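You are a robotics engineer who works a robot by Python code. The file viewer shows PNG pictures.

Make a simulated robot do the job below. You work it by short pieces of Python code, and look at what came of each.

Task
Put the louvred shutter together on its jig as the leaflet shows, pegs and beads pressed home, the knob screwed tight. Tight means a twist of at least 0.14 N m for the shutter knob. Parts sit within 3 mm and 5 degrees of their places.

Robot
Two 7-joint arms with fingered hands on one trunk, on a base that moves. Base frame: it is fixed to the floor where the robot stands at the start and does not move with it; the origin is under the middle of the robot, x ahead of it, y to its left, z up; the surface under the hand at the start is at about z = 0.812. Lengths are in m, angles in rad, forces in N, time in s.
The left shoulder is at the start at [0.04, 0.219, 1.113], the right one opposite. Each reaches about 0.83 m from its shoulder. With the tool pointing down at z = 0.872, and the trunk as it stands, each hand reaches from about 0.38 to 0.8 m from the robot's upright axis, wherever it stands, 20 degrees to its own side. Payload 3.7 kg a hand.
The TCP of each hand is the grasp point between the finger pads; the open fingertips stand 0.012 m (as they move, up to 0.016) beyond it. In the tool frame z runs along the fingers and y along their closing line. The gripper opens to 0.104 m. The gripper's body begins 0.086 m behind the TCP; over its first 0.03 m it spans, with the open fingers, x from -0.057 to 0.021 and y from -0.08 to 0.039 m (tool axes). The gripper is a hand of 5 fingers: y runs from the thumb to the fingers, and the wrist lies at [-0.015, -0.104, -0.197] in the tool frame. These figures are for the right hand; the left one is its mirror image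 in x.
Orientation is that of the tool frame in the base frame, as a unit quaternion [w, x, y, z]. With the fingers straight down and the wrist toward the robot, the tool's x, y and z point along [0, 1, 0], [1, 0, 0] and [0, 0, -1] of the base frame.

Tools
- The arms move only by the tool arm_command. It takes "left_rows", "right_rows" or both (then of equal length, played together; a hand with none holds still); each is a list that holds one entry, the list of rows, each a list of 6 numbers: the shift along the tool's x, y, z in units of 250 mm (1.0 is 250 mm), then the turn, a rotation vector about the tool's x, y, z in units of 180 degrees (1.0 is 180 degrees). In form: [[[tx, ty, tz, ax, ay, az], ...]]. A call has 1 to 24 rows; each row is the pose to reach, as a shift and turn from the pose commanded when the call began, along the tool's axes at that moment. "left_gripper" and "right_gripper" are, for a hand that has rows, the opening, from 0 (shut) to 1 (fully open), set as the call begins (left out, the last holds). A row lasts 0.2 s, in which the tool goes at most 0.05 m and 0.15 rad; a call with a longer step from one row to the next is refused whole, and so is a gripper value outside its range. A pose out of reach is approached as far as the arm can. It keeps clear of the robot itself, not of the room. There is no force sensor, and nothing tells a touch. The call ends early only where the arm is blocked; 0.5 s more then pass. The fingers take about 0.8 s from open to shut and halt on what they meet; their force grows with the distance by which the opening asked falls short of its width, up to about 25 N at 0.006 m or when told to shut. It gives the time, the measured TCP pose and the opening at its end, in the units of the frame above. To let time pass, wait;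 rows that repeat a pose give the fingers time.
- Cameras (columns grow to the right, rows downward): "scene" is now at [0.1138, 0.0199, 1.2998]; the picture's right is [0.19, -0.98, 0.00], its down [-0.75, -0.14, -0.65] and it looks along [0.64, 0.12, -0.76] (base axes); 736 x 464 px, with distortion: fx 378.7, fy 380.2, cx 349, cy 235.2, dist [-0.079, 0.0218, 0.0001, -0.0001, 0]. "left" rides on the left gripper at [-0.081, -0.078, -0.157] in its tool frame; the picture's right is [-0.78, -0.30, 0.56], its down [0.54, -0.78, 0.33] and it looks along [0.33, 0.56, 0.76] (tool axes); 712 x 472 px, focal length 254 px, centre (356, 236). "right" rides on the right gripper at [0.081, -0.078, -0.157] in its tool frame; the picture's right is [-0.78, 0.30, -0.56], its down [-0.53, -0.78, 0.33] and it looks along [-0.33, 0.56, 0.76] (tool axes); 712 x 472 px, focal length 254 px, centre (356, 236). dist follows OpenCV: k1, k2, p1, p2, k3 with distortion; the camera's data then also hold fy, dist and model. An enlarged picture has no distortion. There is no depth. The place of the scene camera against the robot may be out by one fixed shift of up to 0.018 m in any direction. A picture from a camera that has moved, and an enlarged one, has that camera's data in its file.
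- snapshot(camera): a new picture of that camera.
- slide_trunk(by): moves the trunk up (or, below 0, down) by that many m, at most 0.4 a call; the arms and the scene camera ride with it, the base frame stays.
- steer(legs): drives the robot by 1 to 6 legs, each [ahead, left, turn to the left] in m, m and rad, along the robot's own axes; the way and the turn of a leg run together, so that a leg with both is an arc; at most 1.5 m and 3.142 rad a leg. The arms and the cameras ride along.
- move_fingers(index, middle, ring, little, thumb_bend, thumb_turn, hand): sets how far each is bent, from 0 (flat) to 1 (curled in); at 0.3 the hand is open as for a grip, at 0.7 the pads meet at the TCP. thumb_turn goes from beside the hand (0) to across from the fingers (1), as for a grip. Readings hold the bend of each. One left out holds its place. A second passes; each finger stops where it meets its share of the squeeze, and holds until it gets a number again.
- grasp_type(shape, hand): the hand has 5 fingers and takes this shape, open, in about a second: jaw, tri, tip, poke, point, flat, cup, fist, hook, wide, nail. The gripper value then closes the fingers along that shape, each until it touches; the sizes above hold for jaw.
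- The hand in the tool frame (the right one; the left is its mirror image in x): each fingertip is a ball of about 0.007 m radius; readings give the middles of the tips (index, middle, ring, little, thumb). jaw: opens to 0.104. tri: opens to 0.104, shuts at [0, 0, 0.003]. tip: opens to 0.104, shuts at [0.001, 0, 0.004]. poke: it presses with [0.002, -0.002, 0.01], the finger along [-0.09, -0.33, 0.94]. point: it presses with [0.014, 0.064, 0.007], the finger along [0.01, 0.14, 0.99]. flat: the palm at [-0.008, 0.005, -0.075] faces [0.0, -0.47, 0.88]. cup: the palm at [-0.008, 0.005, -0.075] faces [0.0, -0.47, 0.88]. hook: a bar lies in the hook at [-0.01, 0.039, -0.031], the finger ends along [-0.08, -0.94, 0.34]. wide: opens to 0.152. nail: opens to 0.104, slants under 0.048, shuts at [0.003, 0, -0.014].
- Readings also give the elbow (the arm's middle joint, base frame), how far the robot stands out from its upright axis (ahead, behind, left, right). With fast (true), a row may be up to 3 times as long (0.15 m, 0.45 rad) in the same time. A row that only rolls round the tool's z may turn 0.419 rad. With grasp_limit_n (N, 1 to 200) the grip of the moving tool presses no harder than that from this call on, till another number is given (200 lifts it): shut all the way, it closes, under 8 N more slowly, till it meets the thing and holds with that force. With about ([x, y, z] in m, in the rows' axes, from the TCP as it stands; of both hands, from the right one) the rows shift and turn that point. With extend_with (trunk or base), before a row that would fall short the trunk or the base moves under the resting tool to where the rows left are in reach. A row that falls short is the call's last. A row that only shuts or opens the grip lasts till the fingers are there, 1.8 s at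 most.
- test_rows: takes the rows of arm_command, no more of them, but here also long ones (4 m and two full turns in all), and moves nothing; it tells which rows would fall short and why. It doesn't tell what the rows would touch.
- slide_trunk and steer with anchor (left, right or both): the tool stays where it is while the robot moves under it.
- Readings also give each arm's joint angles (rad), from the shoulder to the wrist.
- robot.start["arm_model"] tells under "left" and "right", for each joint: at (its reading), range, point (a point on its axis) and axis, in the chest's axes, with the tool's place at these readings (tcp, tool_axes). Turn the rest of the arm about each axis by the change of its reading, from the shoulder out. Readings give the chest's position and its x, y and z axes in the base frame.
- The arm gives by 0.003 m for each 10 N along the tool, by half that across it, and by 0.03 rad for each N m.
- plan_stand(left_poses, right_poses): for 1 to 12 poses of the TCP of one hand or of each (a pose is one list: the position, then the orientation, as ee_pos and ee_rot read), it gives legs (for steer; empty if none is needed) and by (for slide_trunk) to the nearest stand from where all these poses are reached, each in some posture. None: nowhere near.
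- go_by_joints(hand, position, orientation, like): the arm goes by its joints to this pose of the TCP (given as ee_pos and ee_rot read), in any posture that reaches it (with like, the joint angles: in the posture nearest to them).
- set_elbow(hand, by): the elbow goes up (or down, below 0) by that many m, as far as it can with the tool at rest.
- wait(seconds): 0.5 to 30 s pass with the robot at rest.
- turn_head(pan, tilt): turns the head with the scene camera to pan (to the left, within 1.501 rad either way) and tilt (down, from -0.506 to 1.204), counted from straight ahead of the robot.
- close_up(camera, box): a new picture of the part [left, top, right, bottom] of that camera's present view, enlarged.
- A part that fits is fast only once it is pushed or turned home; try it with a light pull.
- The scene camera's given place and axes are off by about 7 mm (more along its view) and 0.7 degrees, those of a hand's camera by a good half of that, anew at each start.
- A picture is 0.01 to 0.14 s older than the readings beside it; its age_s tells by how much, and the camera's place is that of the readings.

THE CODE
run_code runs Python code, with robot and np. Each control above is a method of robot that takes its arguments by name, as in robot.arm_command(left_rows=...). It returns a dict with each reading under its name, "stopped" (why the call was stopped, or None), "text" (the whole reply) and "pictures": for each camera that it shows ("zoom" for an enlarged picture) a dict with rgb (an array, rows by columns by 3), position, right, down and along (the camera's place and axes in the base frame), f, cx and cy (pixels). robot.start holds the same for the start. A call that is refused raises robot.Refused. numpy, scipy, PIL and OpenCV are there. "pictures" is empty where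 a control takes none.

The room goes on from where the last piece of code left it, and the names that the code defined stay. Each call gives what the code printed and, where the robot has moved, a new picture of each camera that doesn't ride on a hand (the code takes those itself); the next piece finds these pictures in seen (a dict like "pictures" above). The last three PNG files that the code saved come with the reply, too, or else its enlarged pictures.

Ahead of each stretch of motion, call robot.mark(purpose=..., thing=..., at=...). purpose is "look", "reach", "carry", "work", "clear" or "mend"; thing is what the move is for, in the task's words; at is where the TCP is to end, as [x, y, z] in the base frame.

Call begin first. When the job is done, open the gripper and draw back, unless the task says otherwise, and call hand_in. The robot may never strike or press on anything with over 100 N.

Request:
begin()

```text
The code runs in /workdir/runs/start0.
clock: 0.0
left_ee_pos: [0.3613, 0.3784, 1.1473]
left_ee_rot: [0.001, 0.706, 0.708, -0.001]
left_grip_width: 0.1034
left_shape: jaw
left_bend: [0.3, 0.3, 0.3, 0.3, 0.3, 0.97]
left_fingertips: [[-0.006, 0.0587, 0.0029], [0.0109, 0.059, 0.0034], [0.0274, 0.0607, -0.0001], [0.0429, 0.0566, -0.0186], [-0.0005, -0.0588, 0.0024]]
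left_joint angles: [0.246, 1.826, 0.438, 2.014, 1.794, -1.496, 0.539]
left_elbow: [0.0348, 0.5247, 1.2009]
right_ee_pos: [0.4266, -0.0024, 1.0473]
right_ee_rot: [0.001, 0.708, 0.707, -0.002]
right_grip_width: 0.1037
right_shape: jaw
right_bend: [0.3, 0.3, 0.3, 0.3, 0.3, 0.97]
right_fingertips: [[0.0062, 0.0569, 0.0031], [-0.0112, 0.0586, 0.0039], [-0.0284, 0.0588, 0.0002], [-0.0431, 0.0569, -0.0187], [-0.0003, -0.0589, 0.0023]]
right_joint angles: [1.885, 0.353, -1.435, 1.976, -1.852, 1.707, -1.559]
right_elbow: [0.3268, -0.3123, 1.2089]
trunk travel left (down, up): [-0.35, 0.121]
robot x, y, heading: [-0.0009, -0.003, 0.002]
stands out: [0.502, 0.374, 0.599, 0.367]
chest position: [0.0014, 0.0019, 1.1116]
chest axes: [[1.0, 0.0, -0.001], [0.0, 1.0, -0.0017], [0.001, 0.0017, 1.0]]
head pan, tilt: [0.188, 0.866]
at 0 s; pictures: scene
```

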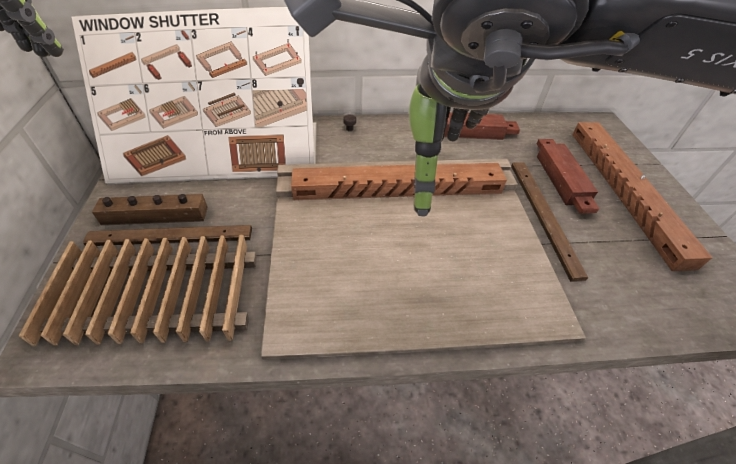

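```python
from PIL import Image
import cv2, json
print(robot.start.keys())
print(json.dumps(robot.start['arm_model']))
p=robot.start['pictures']['scene']; print({k:v for k,v in p.items() if k!='rgb'})
def zoom(box,name,cam='scene'):
    r=robot.close_up(camera=cam,box=box)
    p=r['pictures']['zoom']
    Image.fromarray(p['rgb']).save(name)
    print(name,p['rgb'].shape,{k:v for k,v in p.items() if k!='rgb'})
    return p
z1=zoom([70,0,320,185],'z1.png')
z2=zoom([75,25,195,100],'z2.png')
z3=zoom([190,20,310,95],'z3.png')
```

```text
dict_keys(['stopped', 'text', 'clock', 'left_ee_pos', 'left_ee_rot', 'left_grip_width', 'left_shape', 'left_bend', 'left_fingertips', 'left_joint angles', 'left_elbow', 'right_ee_pos', 'right_ee_rot', 'right_grip_width', 'right_shape', 'right_bend', 'right_fingertips', 'right_joint angles', 'right_elbow', 'trunk travel left (down, up)', 'robot x, y, heading', 'stands out', 'chest position', 'chest axes', 'head pan, tilt', 'pictures', 'arm_model'])
{"left": {"at": [0.24644, 1.82544, 0.43895, 2.01411, 1.7935, -1.49557, 0.54], "range": [[-1.15192, 2.96706], [-0.40143, 2.56563], [-2.56563, 2.56563], [0.03491, 2.51327], [-2.86234, 2.86234], [-2.00713, 2.00713], [-3.00197, 3.00197]], "point": [[0.0389, 0.1487, 0.0009], [0.0389, 0.2173, 0.001], [0.0331, 0.3093, 0.0244], [0.0349, 0.5219, 0.0914], [0.1087, 0.4905, 0.1438], [0.2537, 0.3884, 0.2343], [0.2869, 0.3885, 0.1904]], "axis": [[0.0, -1.0, -0.0017], [0.9696, -0.0004, 0.2449], [0.0617, -0.9673, -0.2458], [0.6265, 0.2293, -0.7449], [-0.7283, 0.5126, -0.4548], [-0.4091, -0.8577, -0.3115], [-0.603, -0.0022, 0.7978]], "slides": [false, false, false, false, false, false, false], "tcp": [0.3584, 0.3739, 0.0372], "tool_axes": [[-0.0013, 1.0, 0.0018], [1.0, 0.0013, 0.0015], [0.0015, 0.0018, -1.0]]}, "right":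 {"at": [1.88478, 0.35221, -1.43501, 1.97519, -1.85162, 1.70641, -1.55875], "range": [[-1.15192, 2.96706], [-0.40143, 2.56563], [-2.56563, 2.56563], [0.03491, 2.51327], [-2.86234, 2.86234], [-2.00713, 2.00713], [-3.00197, 3.00197]], "point": [[0.0389, -0.1525, 0.0004], [0.0389, -0.221, 0.0003], [0.1239, -0.2539, 0.0279], [0.3277, -0.312, 0.097], [0.3378, -0.2183, 0.1139], [0.3197, -0.021, 0.1344], [0.3528, -0.0209, 0.0905]], "axis": [[0.0, -1.0, -0.0017], [0.3097, 0.0016, -0.9508], [0.8924, -0.3455, 0.2901], [-0.3513, -0.1287, 0.9274], [-0.0909, 0.9905, 0.103], [-0.798, -0.0105, -0.6026], [0.6026, 0.0018, -0.798]], "slides": [false, false, false, false, false, false, false], "tcp": [0.4243, -0.0056, -0.0627], "tool_axes": [[0.0001, 1.0, 0.0023], [1.0, -0.0001, 0.001], [0.001, 0.0023, -1.0]]}}
{'position': array([0.1138, 0.0199, 1.2998]), 'right': array([ 0.1881, -0.9822,  0.0015]), 'down': array([-0.7491, -0.1444, -0.6465]), 'along': array([ 0.6352,  0.1205, -0.7629]), 'f': 378.7, 'cx': 349.0, 'cy': 235.2, 'fy': 380.2, 'dist': array([-0.079 ,  0.0218,  0.0001, -0.0001,  0.    ]), 'model': 'radial', 'age_s': 0.04}
z1.png (461, 736, 3) {'position': array([0.1138, 0.0199, 1.2998]), 'right': array([ 0.1881, -0.9822,  0.0015]), 'down': array([-0.7491, -0.1444, -0.6465]), 'along': array([ 0.6352,  0.1205, -0.7629]), 'f': 877.5, 'cx': 744.9, 'cy': 576.7, 'age_s': 0.04}
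z2.png (461, 736, 3) {'position': array([0.1138, 0.0199, 1.2998]), 'right': array([ 0.1881, -0.9822,  0.0015]), 'down': array([-0.7491, -0.1444, -0.6465]), 'along': array([ 0.6352,  0.1205, -0.7629]), 'f': 2082.6, 'cx': 1597.6, 'cy': 1217.8, 'age_s': 0.04}
z3.png (461, 736, 3) {'position': array([0.1138, 0.0199, 1.2998]), 'right': array([ 0.1881, -0.9822,  0.0015]), 'down': array([-0.7491, -0.1444, -0.6465]), 'along': array([ 0.6352,  0.1205, -0.7629]), 'f': 2150.5, 'cx': 948.3, 'cy': 1262.7, 'age_s': 0.04}
at 0 s; pictures: z1.png, z2.png, z3.png
```

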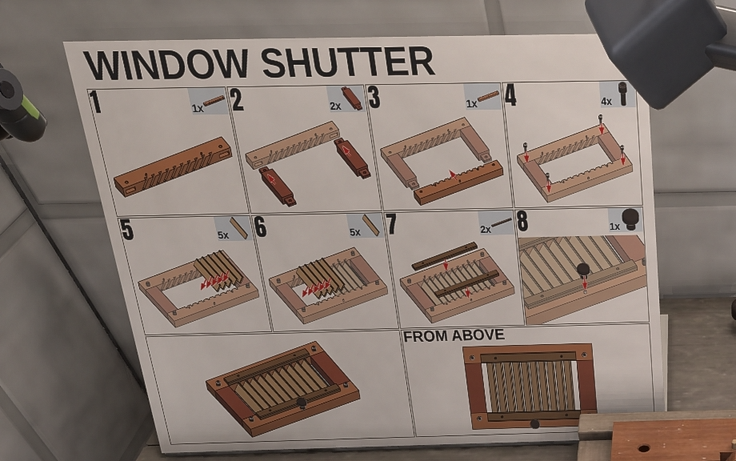

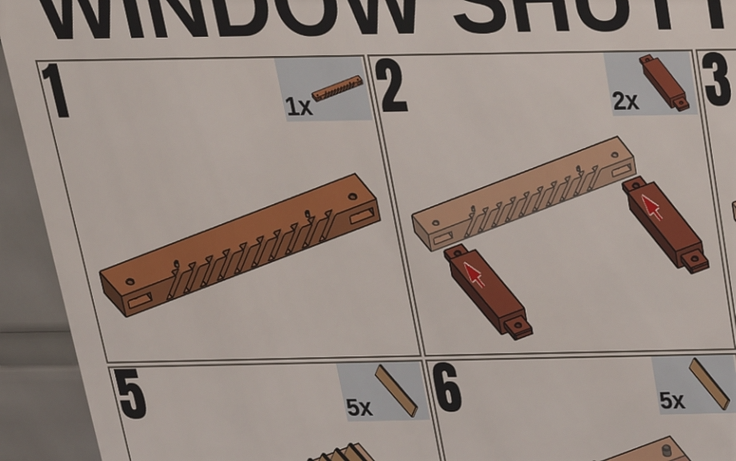

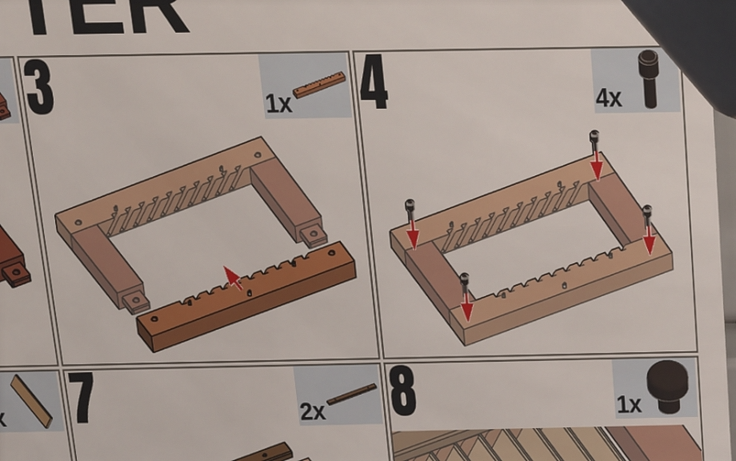

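```python
z1=zoom([85,75,205,140],'z1.png')
z2=zoom([195,70,315,135],'z2.png')
z3=zoom([200,120,310,182],'z3.png')
```

```text
z1.png (461, 736, 3) {'position': array([0.1138, 0.0199, 1.2998]), 'right': array([ 0.1881, -0.9822,  0.0015]), 'down': array([-0.7491, -0.1444, -0.6465]), 'along': array([ 0.6352,  0.1205, -0.7629]), 'f': 2139.2, 'cx': 1562.5, 'cy': 974.8, 'age_s': 0.04}
z2.png (461, 736, 3) {'position': array([0.1138, 0.0199, 1.2998]), 'right': array([ 0.1881, -0.9822,  0.0015]), 'down': array([-0.7491, -0.1444, -0.6465]), 'along': array([ 0.6352,  0.1205, -0.7629]), 'f': 2247.8, 'cx': 938.9, 'cy': 1029.9, 'age_s': 0.04}
z3.png (461, 736, 3) {'position': array([0.1138, 0.0199, 1.2998]), 'right': array([ 0.1881, -0.9822,  0.0015]), 'down': array([-0.7491, -0.1444, -0.6465]), 'along': array([ 0.6352,  0.1205, -0.7629]), 'f': 2473.3, 'cx': 991.3, 'cy': 785.9, 'age_s': 0.04}
at 0 s; pictures: z1.png, z2.png, z3.png
```

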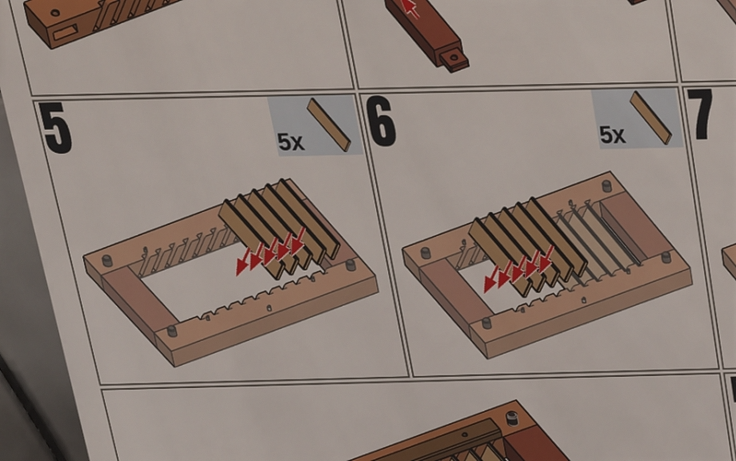

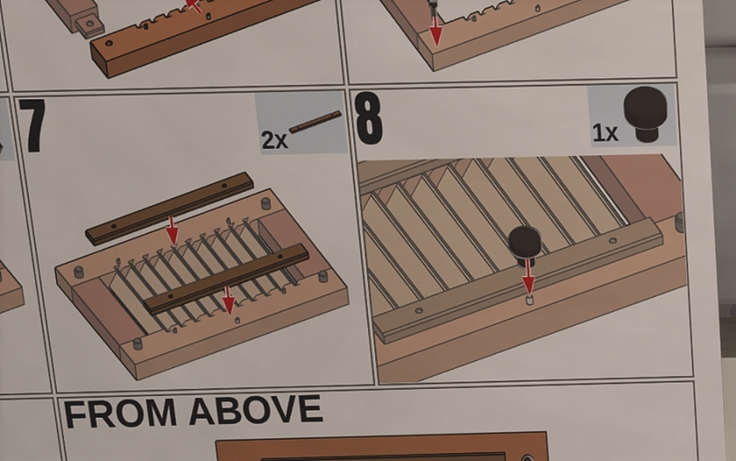

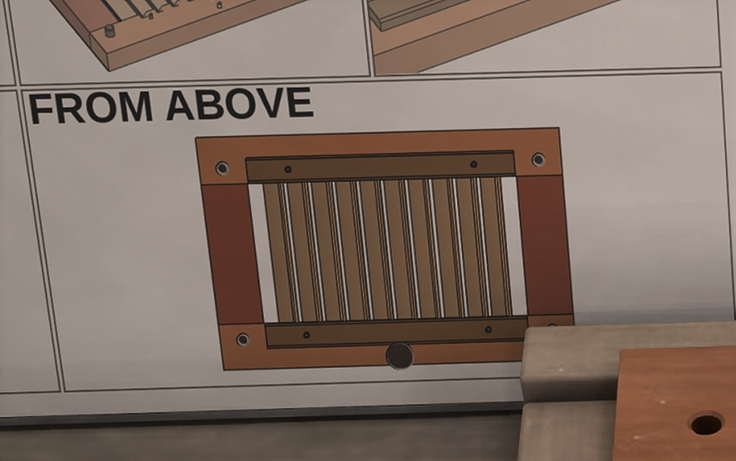

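```python
z1=zoom([10,180,280,355],'z1.png')
z2=zoom([265,100,535,230],'z2.png')
z3=zoom([490,100,730,290],'z3.png')
```

```text
z1.png (461, 736, 3) {'position': array([0.1138, 0.0199, 1.2998]), 'right': array([ 0.1881, -0.9822,  0.0015]), 'down': array([-0.7491, -0.1444, -0.6465]), 'along': array([ 0.6352,  0.1205, -0.7629]), 'f': 944.6, 'cx': 902.7, 'cy': 145.0, 'age_s': 0.04}
z2.png (461, 736, 3) {'position': array([0.1138, 0.0199, 1.2998]), 'right': array([ 0.1881, -0.9822,  0.0015]), 'down': array([-0.7491, -0.1444, -0.6465]), 'along': array([ 0.6352,  0.1205, -0.7629]), 'f': 1008.2, 'cx': 226.6, 'cy': 421.6, 'age_s': 0.04}
z3.png (461, 736, 3) {'position': array([0.1138, 0.0199, 1.2998]), 'right': array([ 0.1881, -0.9822,  0.0015]), 'down': array([-0.7491, -0.1444, -0.6465]), 'along': array([ 0.6352,  0.1205, -0.7629]), 'f': 862.2, 'cx': -218.9, 'cy': 328.3, 'age_s': 0.04}
at 0 s; pictures: z1.png, z2.png, z3.png
```

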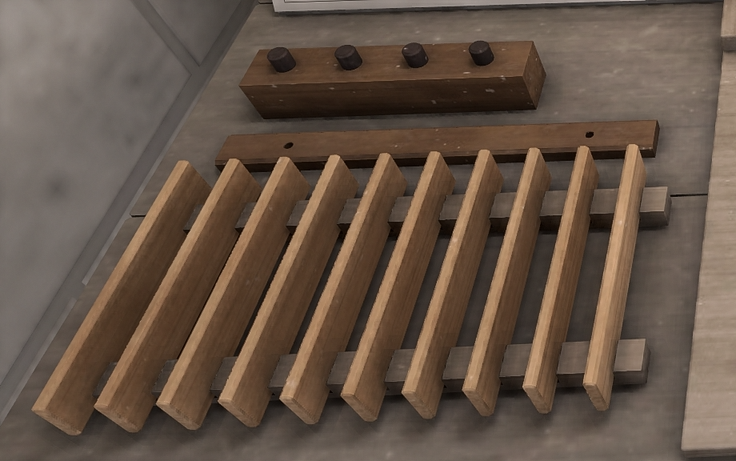

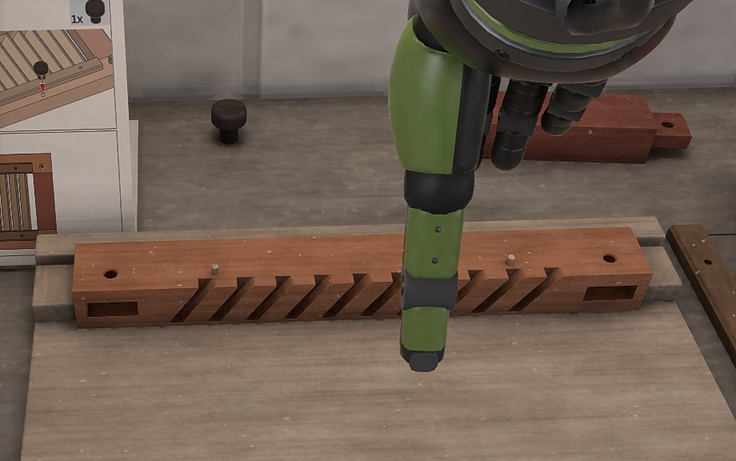

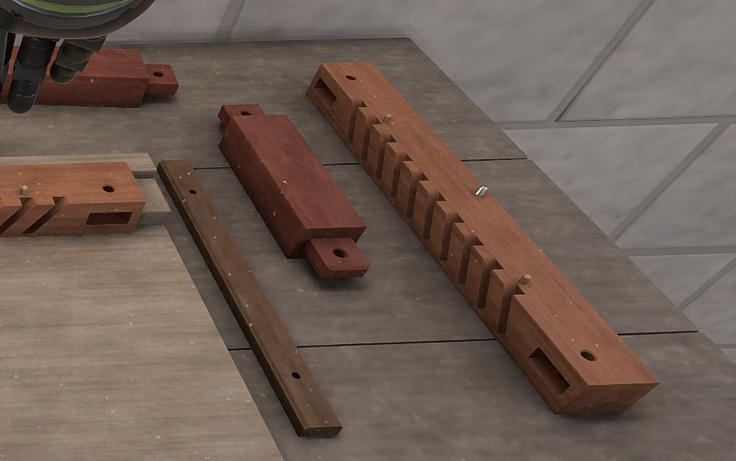

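```python
def snap(cam,name=None):
    r=robot.snapshot(camera=cam)
    p=r['pictures'][cam]
    if name: Image.fromarray(p['rgb']).save(name)
    return p
L0=snap('left','l.png'); R0=snap('right','r.png'); S0=snap('scene')
for p in (L0,R0): print({k:v for k,v in p.items() if k!='rgb'})
Image.fromarray(S0['rgb']).resize((1472,928),Image.LANCZOS).save('s.png')
```

```text
{'position': array([0.285 , 0.2962, 1.3053]), 'right': array([-0.2948, -0.7771, -0.5561]), 'down': array([-0.778 ,  0.5331, -0.3324]), 'along': array([ 0.5548,  0.3346, -0.7617]), 'f': 254.2, 'cx': 356.0, 'cy': 236.0, 'age_s': 0.032}
{'position': array([0.3482, 0.0807, 1.2049]), 'right': array([ 0.2966, -0.776 ,  0.5566]), 'down': array([-0.7776, -0.5347, -0.331 ]), 'along': array([ 0.5545, -0.3346, -0.7619]), 'f': 254.2, 'cx': 356.0, 'cy': 236.0, 'age_s': 0.042}
at 0 s; pictures: l.png, r.png, s.png
```

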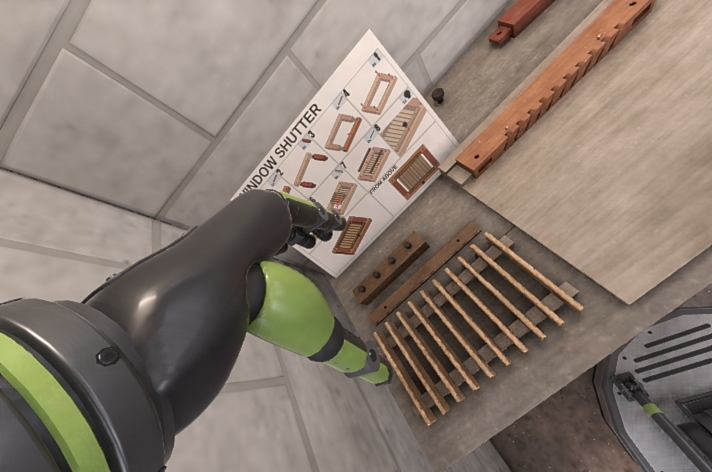

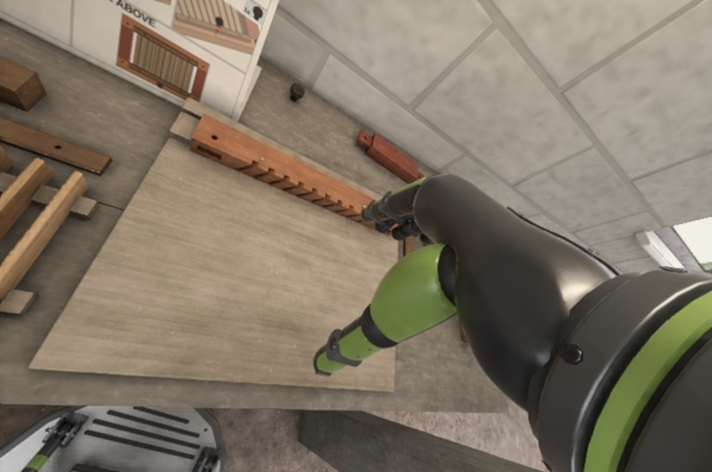

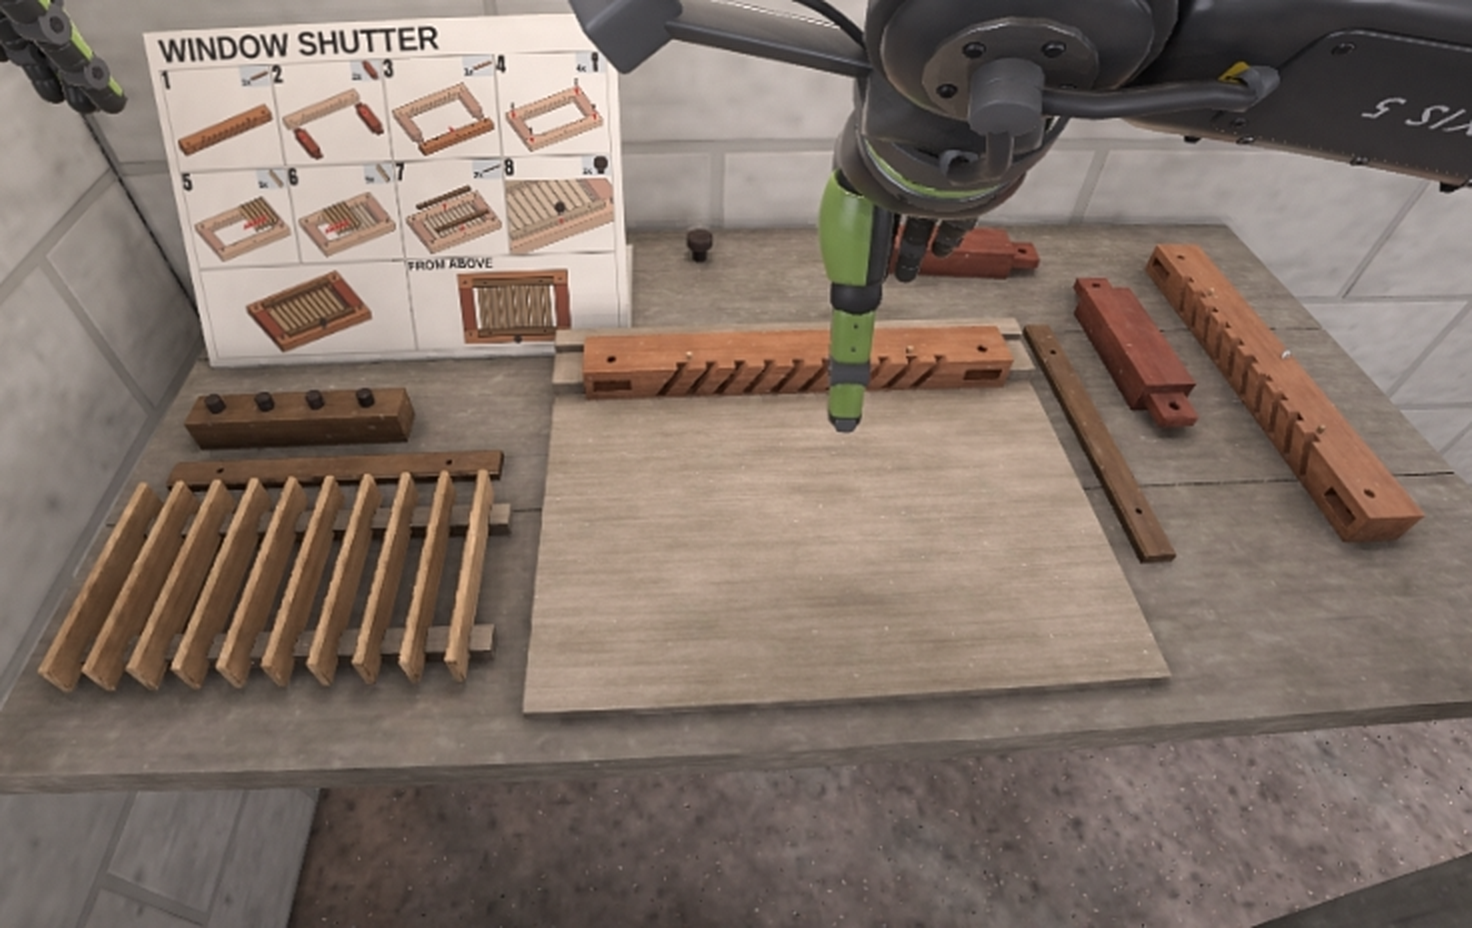

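```python
import time
from scipy.spatial.transform import Rotation as Rot
np.set_printoptions(precision=4,suppress=True,linewidth=160)
def camR(p): return np.array([p['right'],p['down'],p['along']])
def orthoR(M):
    u,s,vt=np.linalg.svd(M); return u@vt
def proj(p,X):
    X=np.asarray(X,float); c=(X-p['position'])@orthoR(camR(p)).T
    x=c[...,0]/c[...,2]; y=c[...,1]/c[...,2]
    if 'dist' in p:
        k1,k2,p1,p2,k3=p['dist']; r2=x*x+y*y; k=1+k1*r2+k2*r2*r2+k3*r2**3
        x,y=x*k+2*p1*x*y+p2*(r2+2*x*x), y*k+p1*(r2+2*y*y)+2*p2*x*y
    return np.stack([p['f']*x+p['cx'],p.get('fy',p['f'])*y+p['cy']],-1)
def ray(p,uv):
    uv=np.asarray(uv,float)
    x=(uv[...,0]-p['cx'])/p['f']; y=(uv[...,1]-p['cy'])/p.get('fy',p['f'])
    if 'dist' in p:
        k1,k2,p1,p2,k3=p['dist']; x0,y0=x,y
        for i in range(20):
            r2=x*x+y*y; k=1+k1*r2+k2*r2*r2+k3*r2**3
            x=(x0-2*p1*x*y-p2*(r2+2*x*x))/k; y=(y0-p1*(r2+2*y*y)-2*p2*x*y)/k
    d=np.stack([x,y,np.ones_like(x)],-1)@orthoR(camR(p))
    return d/np.linalg.norm(d,axis=-1,keepdims=True)
def onz(p,uv,z):
    d=ray(p,uv); t=(z-p['position'][2])/d[...,2]
    return p['position']+d*t[...,None]
def tri(obs):
    A=np.zeros((3,3));b=np.zeros(3)
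    for p,uv in obs:
        d=ray(p,uv);M=np.eye(3)-np.outer(d,d);A+=M;b+=M@p['position']
    X=np.linalg.solve(A,b)
    return X,[np.linalg.norm(np.cross(X-p['position'],ray(p,uv))) for p,uv in obs]
def cu(box,cam='scene'):
    return robot.close_up(camera=cam,box=[int(round(b)) for b in box])['pictures']['zoom']
def mosaic(cam,box=None,mag=5):
    base=snap(cam); H,W=base['rgb'].shape[:2]
    if box is None: box=[0,0,W,H]
    tw,th=W/mag,H/mag
    nx=int(np.ceil((box[2]-box[0])/(tw*0.85))); ny=int(np.ceil((box[3]-box[1])/(th*0.85)))
    tiles=[]
    for j in range(ny):
        for i in range(nx):
            l=box[0]+(box[2]-box[0]-tw)*(i/max(nx-1,1)); t=box[1]+(box[3]-box[1]-th)*(j/max(ny-1,1))
            l=min(max(l,0),W-tw); t=min(max(t,0),H-th)
            tiles.append(cu([l,t,l+tw,t+th],cam))
    f=base['f']*mag
    ex=[]
    for t in tiles:
        h,w=t['rgb'].shape[:2]
        ex.append([(0-t['cx'])/t['f'],(0-t['cy'])/t['f'],(w-t['cx'])/t['f'],(h-t['cy'])/t['f']])
    ex=np.array(ex); x0,y0=ex[:,0].min(),ex[:,1].min(); x1,y1=ex[:,2].max(),ex[:,3].max()
    Wm,Hm=int((x1-x0)*f),int((y1-y0)*f); cx,cy=-x0*f,-y0*f
    acc=np.zeros((Hm,Wm,3),np.float32); ws=np.zeros((Hm,Wm),np.float32)
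    for t in tiles:
        h,w=t['rgb'].shape[:2]; s=f/t['f']
        M=np.array([[s,0,cx-s*t['cx']+0.5*s-0.5],[0,s,cy-s*t['cy']+0.5*s-0.5]])
        wt=np.outer(np.minimum(np.arange(h)+1,h-np.arange(h)).clip(0,30),np.minimum(np.arange(w)+1,w-np.arange(w)).clip(0,30)).astype(np.float32)
        im=cv2.warpAffine(t['rgb'].astype(np.float32),M,(Wm,Hm),flags=cv2.INTER_CUBIC,borderMode=cv2.BORDER_REPLICATE); wt=cv2.warpAffine(wt,M,(Wm,Hm))
        acc+=im*wt[...,None]; ws+=wt
    m={k:tiles[0][k] for k in ('position','right','down','along')}
    m.update(f=f,cx=cx,cy=cy,rgb=(acc/np.maximum(ws,1e-6)[...,None]).clip(0,255).astype(np.uint8))
    return m
t=time.time()
MS0=mosaic('scene',[0,80,736,420]); print(time.time()-t,MS0['rgb'].shape)
def ortho(p,xr,yr,z,res=0.0008,grid=0.05,name=None,gain=1.0):
    xs=np.arange(xr[1],xr[0],-res); ys=np.arange(yr[1],yr[0],-res)
    X=np.stack([*np.meshgrid(xs,ys,indexing='ij'),np.full((len(xs),len(ys)),z)],-1)
    uv=proj(p,X).astype(np.float32)-0.5
    im=cv2.remap(p['rgb'],uv[...,0],uv[...,1],cv2.INTER_CUBIC)
    im=(im.astype(float)*gain).clip(0,255).astype(np.uint8)
    if grid:
        ov=im.copy()
        for x in np.arange(np.ceil(xr[0]/grid)*grid,xr[1],grid):
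            r=int(round((xr[1]-x)/res)); cv2.line(ov,(0,r),(im.shape[1],r),(0,255,255),1)
        for y in np.arange(np.ceil(yr[0]/grid)*grid,yr[1],grid):
            c=int(round((yr[1]-y)/res)); cv2.line(ov,(c,0),(c,im.shape[0]),(0,255,255),1)
        im=cv2.addWeighted(ov,0.3,im,0.7,0)
        for x in np.arange(np.ceil(xr[0]/grid)*grid,xr[1],grid):
            r=int(round((xr[1]-x)/res)); cv2.putText(im,'%.3f'%x,(2,r-2),0,0.4,(255,255,0),1)
        for y in np.arange(np.ceil(yr[0]/grid)*grid,yr[1],grid):
            c=int(round((yr[1]-y)/res)); cv2.putText(im,'%.3f'%y,(c+2,12),0,0.4,(255,255,0),1)
    if name: Image.fromarray(im).save(name)
    return im
ortho(MS0,(0.22,0.85),(-0.6,0.6),0.812,name='o.png');
```

```text
44.69259595870972 (1830, 3943, 3)
at 0 s; pictures: o.png
```

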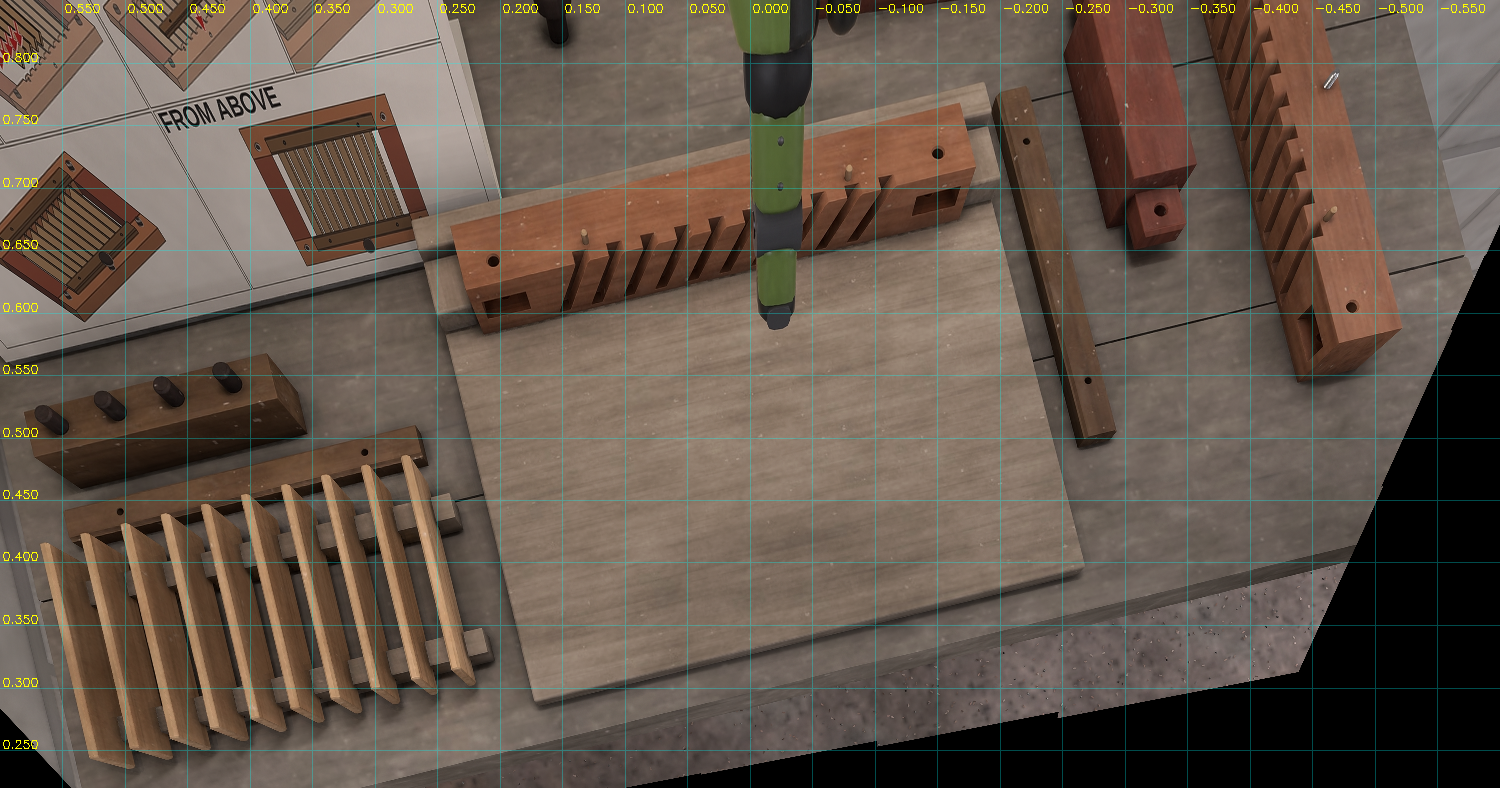

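```python
import datetime; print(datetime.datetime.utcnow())
t=time.time()
ML0=mosaic('left',[330,0,712,440],4); MR0=mosaic('right',[0,60,480,420],4); print(time.time()-t,ML0['rgb'].shape,MR0['rgb'].shape)
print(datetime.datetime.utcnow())
ortho(ML0,(0.22,0.95),(-0.5,0.6),0.812,name='o1.png');ortho(MR0,(0.22,0.95),(-0.5,0.6),0.812,name='o2.png');
```

```text
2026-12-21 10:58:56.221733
32.55659246444702 (1759, 1527, 3) (1439, 1919, 3)
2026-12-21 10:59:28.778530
at 0 s; pictures: o1.png, o2.png
```

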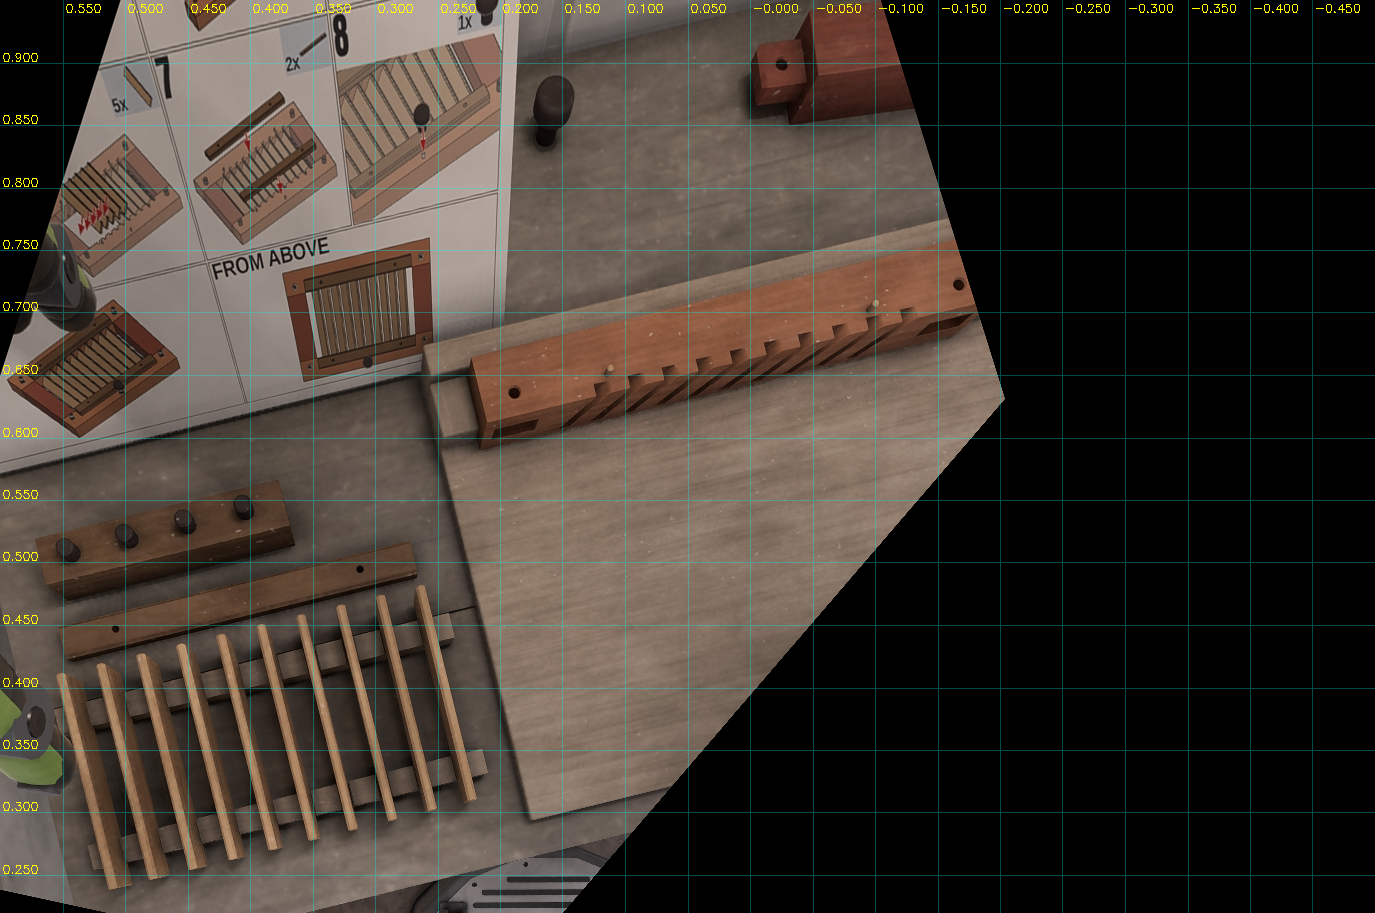

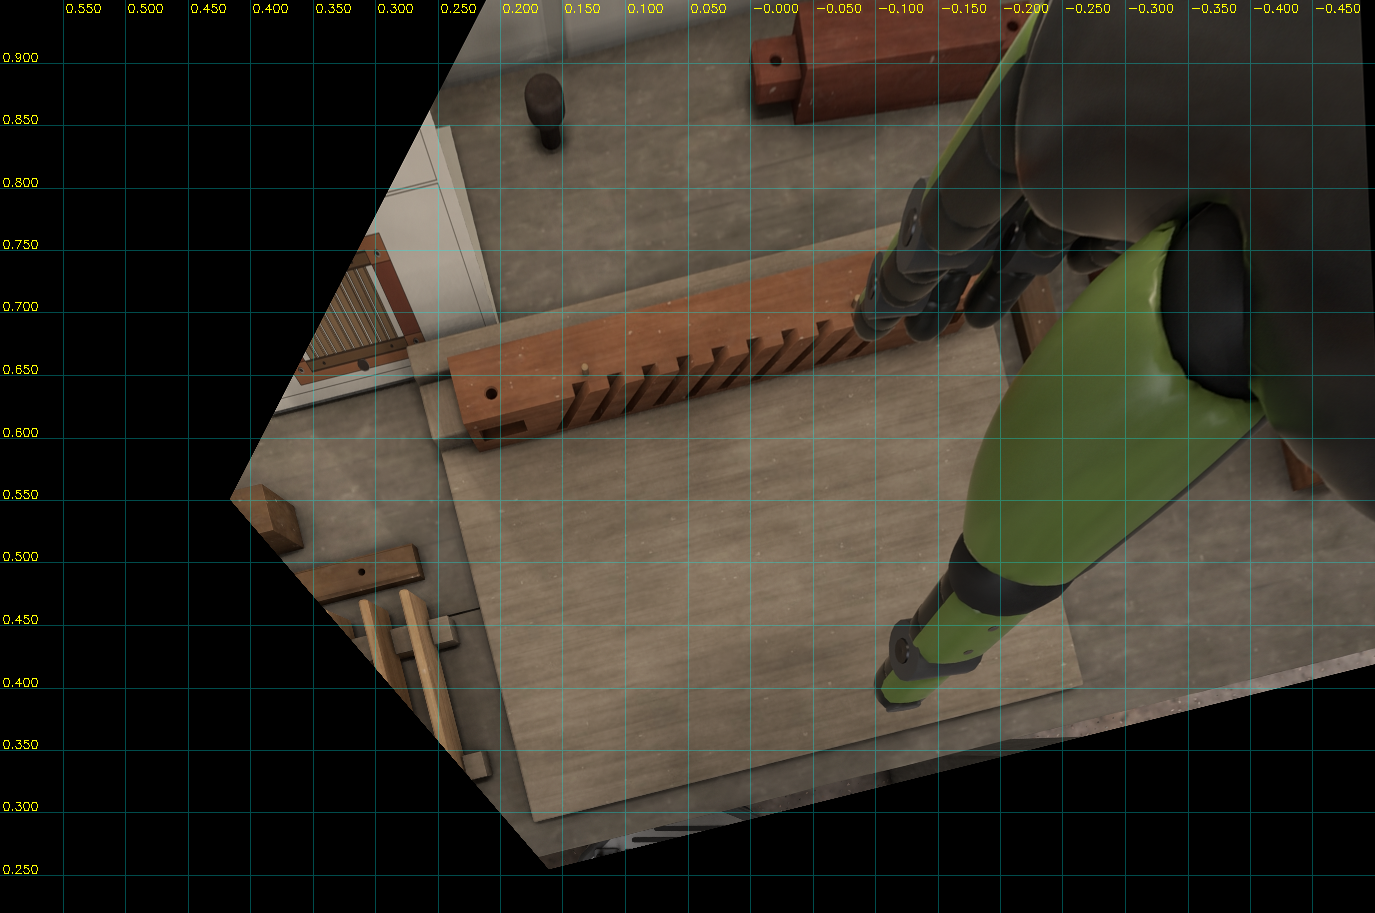

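```python
def crop(p,c,half=(150,100),s=3,name=None,gain=1.0,step=20,marks=None,gamma=1.0):
    # c pixel centre; returns enlarged crop with pixel-coordinate ticks (continuous coords, pixel edges)
    x0,y0=int(c[0]-half[0]),int(c[1]-half[1]); w,h=int(2*half[0]),int(2*half[1])
    M=np.array([[s,0,-x0*s+0.5*s-0.5],[0,s,-y0*s+0.5*s-0.5]],float)
    im=cv2.warpAffine(p['rgb'],M,(int(w*s),int(h*s)),flags=cv2.INTER_CUBIC)
    im=(255*((im.astype(float)*gain/255).clip(0,1))**gamma).astype(np.uint8)
    if step:
        for x in range((x0//step+1)*step,x0+w,step):
            X=int((x-x0)*s); cv2.line(im,(X,0),(X,8),(255,255,0),1); 
            if (x//step)%2==0: cv2.putText(im,str(x),(X-14,20),0,0.4,(255,255,0),1)
        for y in range((y0//step+1)*step,y0+h,step):
            Y=int((y-y0)*s); cv2.line(im,(0,Y),(8,Y),(255,255,0),1)
            if (y//step)%2==0: cv2.putText(im,str(y),(10,Y+4),0,0.4,(255,255,0),1)
        for x in range((x0//step+1)*step,x0+w,step):
            for y in range((y0//step+1)*step,y0+h,step):
                im[min(int((y-y0)*s),im.shape[0]-1),min(int((x-x0)*s),im.shape[1]-1)]=(0,255,255)
    if marks is not None:
        for m in marks:
            m=np.atleast_2d(m); q=((m-[x0,y0])*s-0.5)
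            if len(q)==1: cv2.drawMarker(im,tuple(int(round(v)) for v in q[0]),(0,255,0),cv2.MARKER_CROSS,9,1)
            else: cv2.polylines(im,[np.round(q*16).astype(np.int32)],False,(0,255,0),1,cv2.LINE_AA,4)
    if name: Image.fromarray(im).save(name)
    return im
def look(p,X,half=(150,100),s=3,name='c.png',**k): return crop(p,proj(p,X),half,s,name,**k)
look(MS0,[0.62,0.18,0.83],(240,150),3,'c1.png',gain=1.4)
look(MS0,[0.70,-0.12,0.83],(240,150),3,'c2.png',gain=1.4)
look(MS0,[0.49,0.46,0.83],(340,150),2.2,'c3.png',gain=1.6);
```

```text
at 0 s; pictures: c1.png, c2.png, c3.png
```

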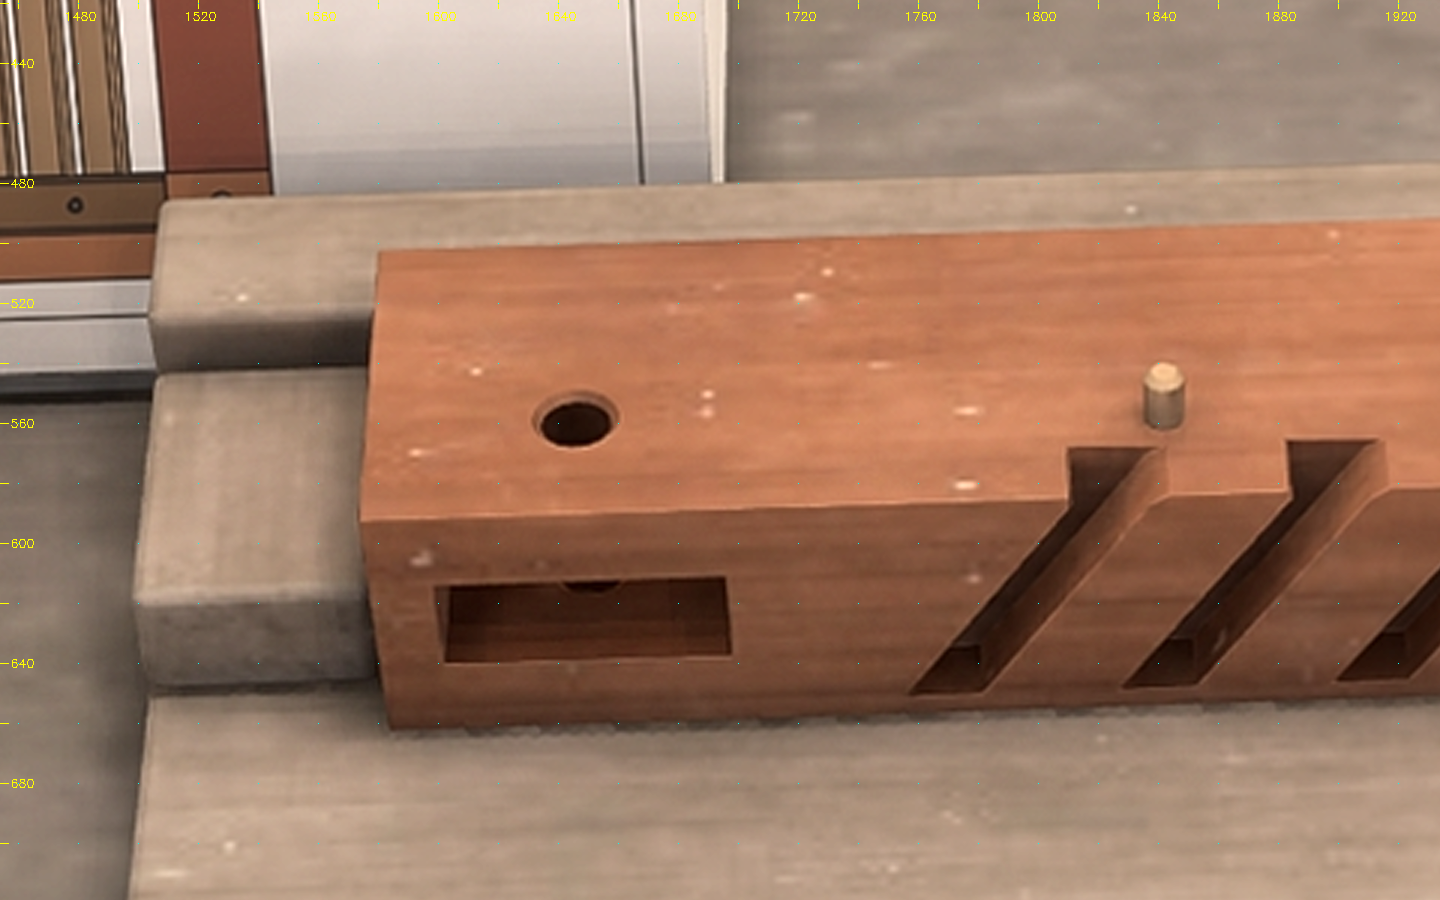

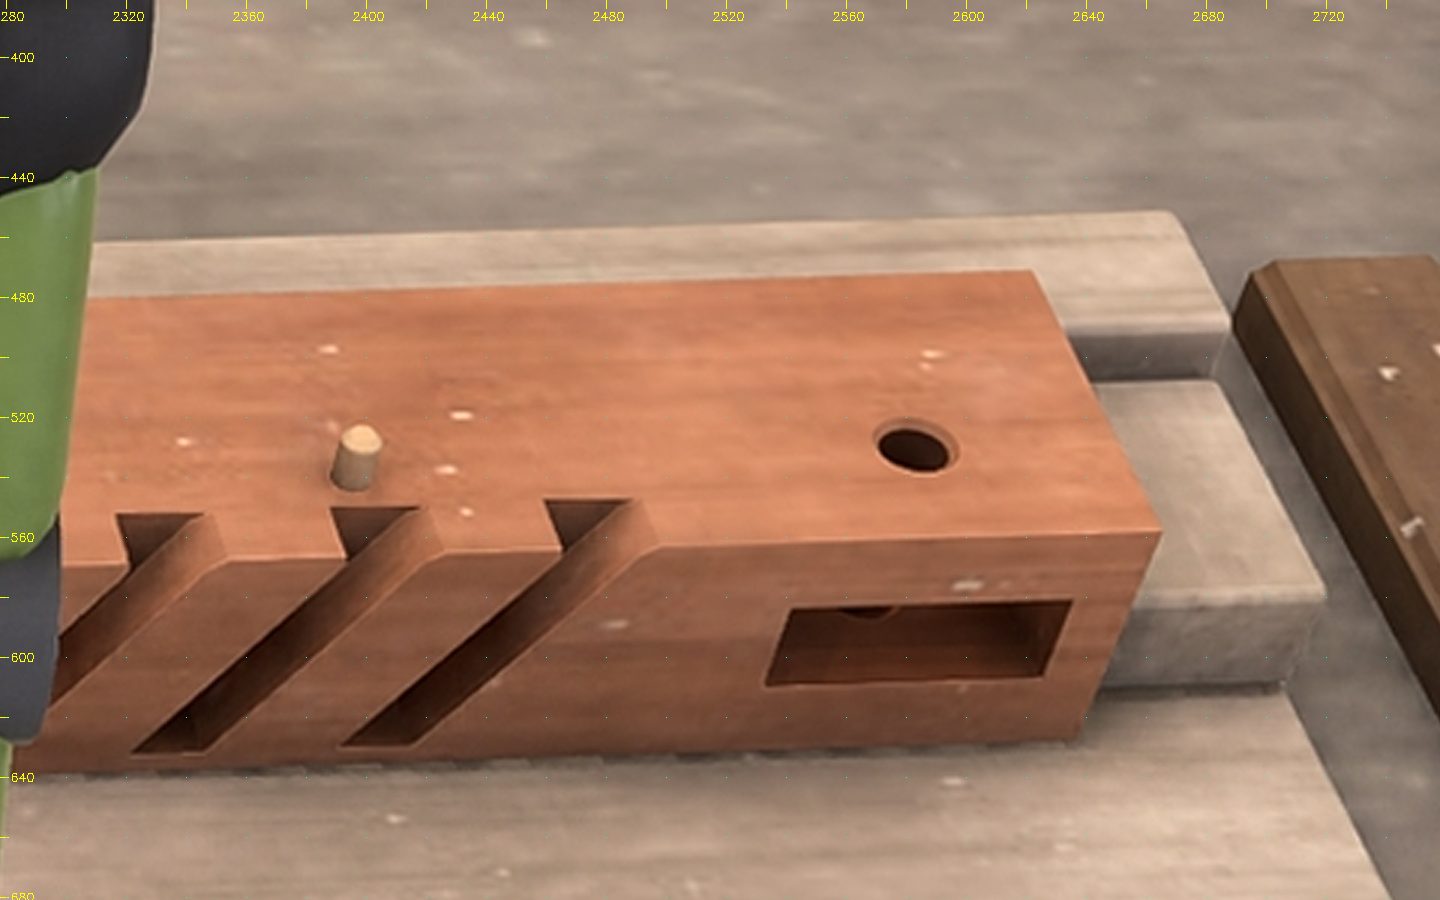

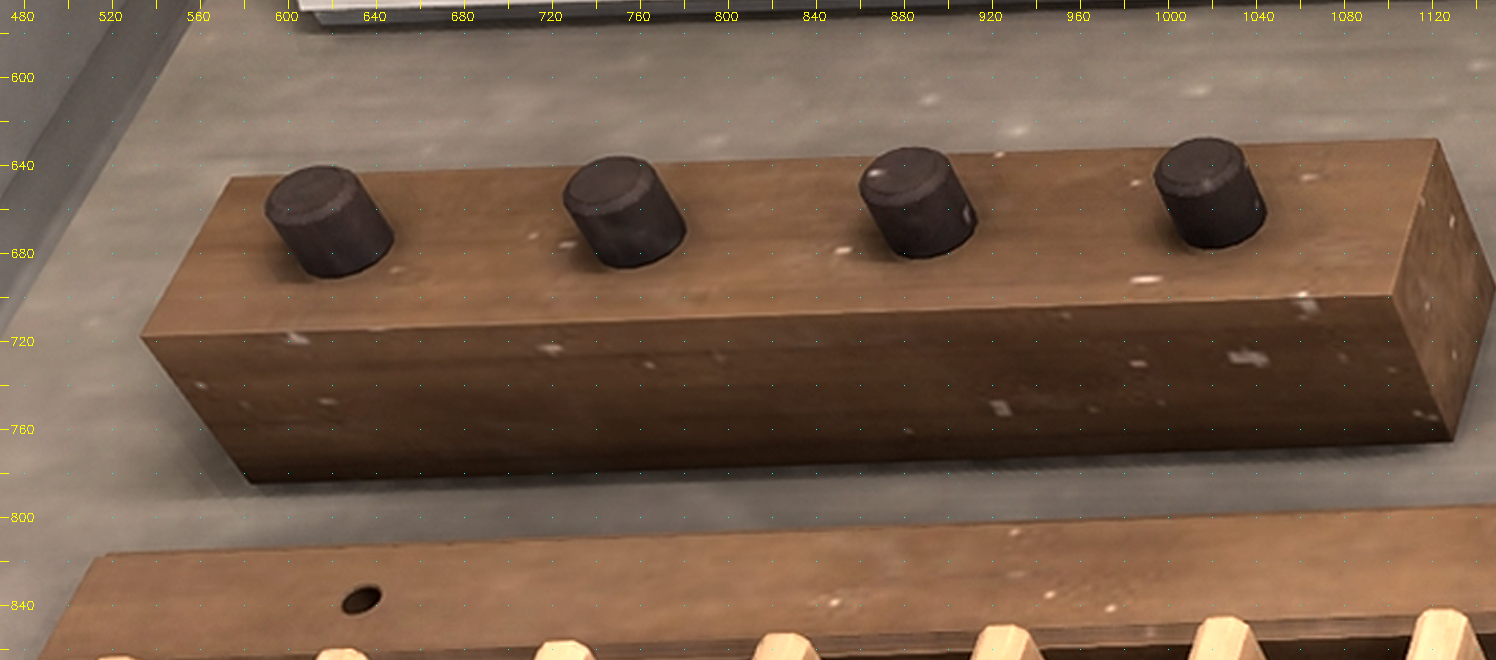

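```python
look(MS0,[0.73,-0.29,0.82],(300,260),2.2,'c1.png',gain=1.4)
look(MS0,[0.62,-0.42,0.82],(300,260),2.2,'c2.png',gain=1.4)
look(MS0,[0.82,-0.36,0.82],(300,200),2.4,'c3.png',gain=1.4);
```

```text
at 0 s; pictures: c1.png, c2.png, c3.png
```

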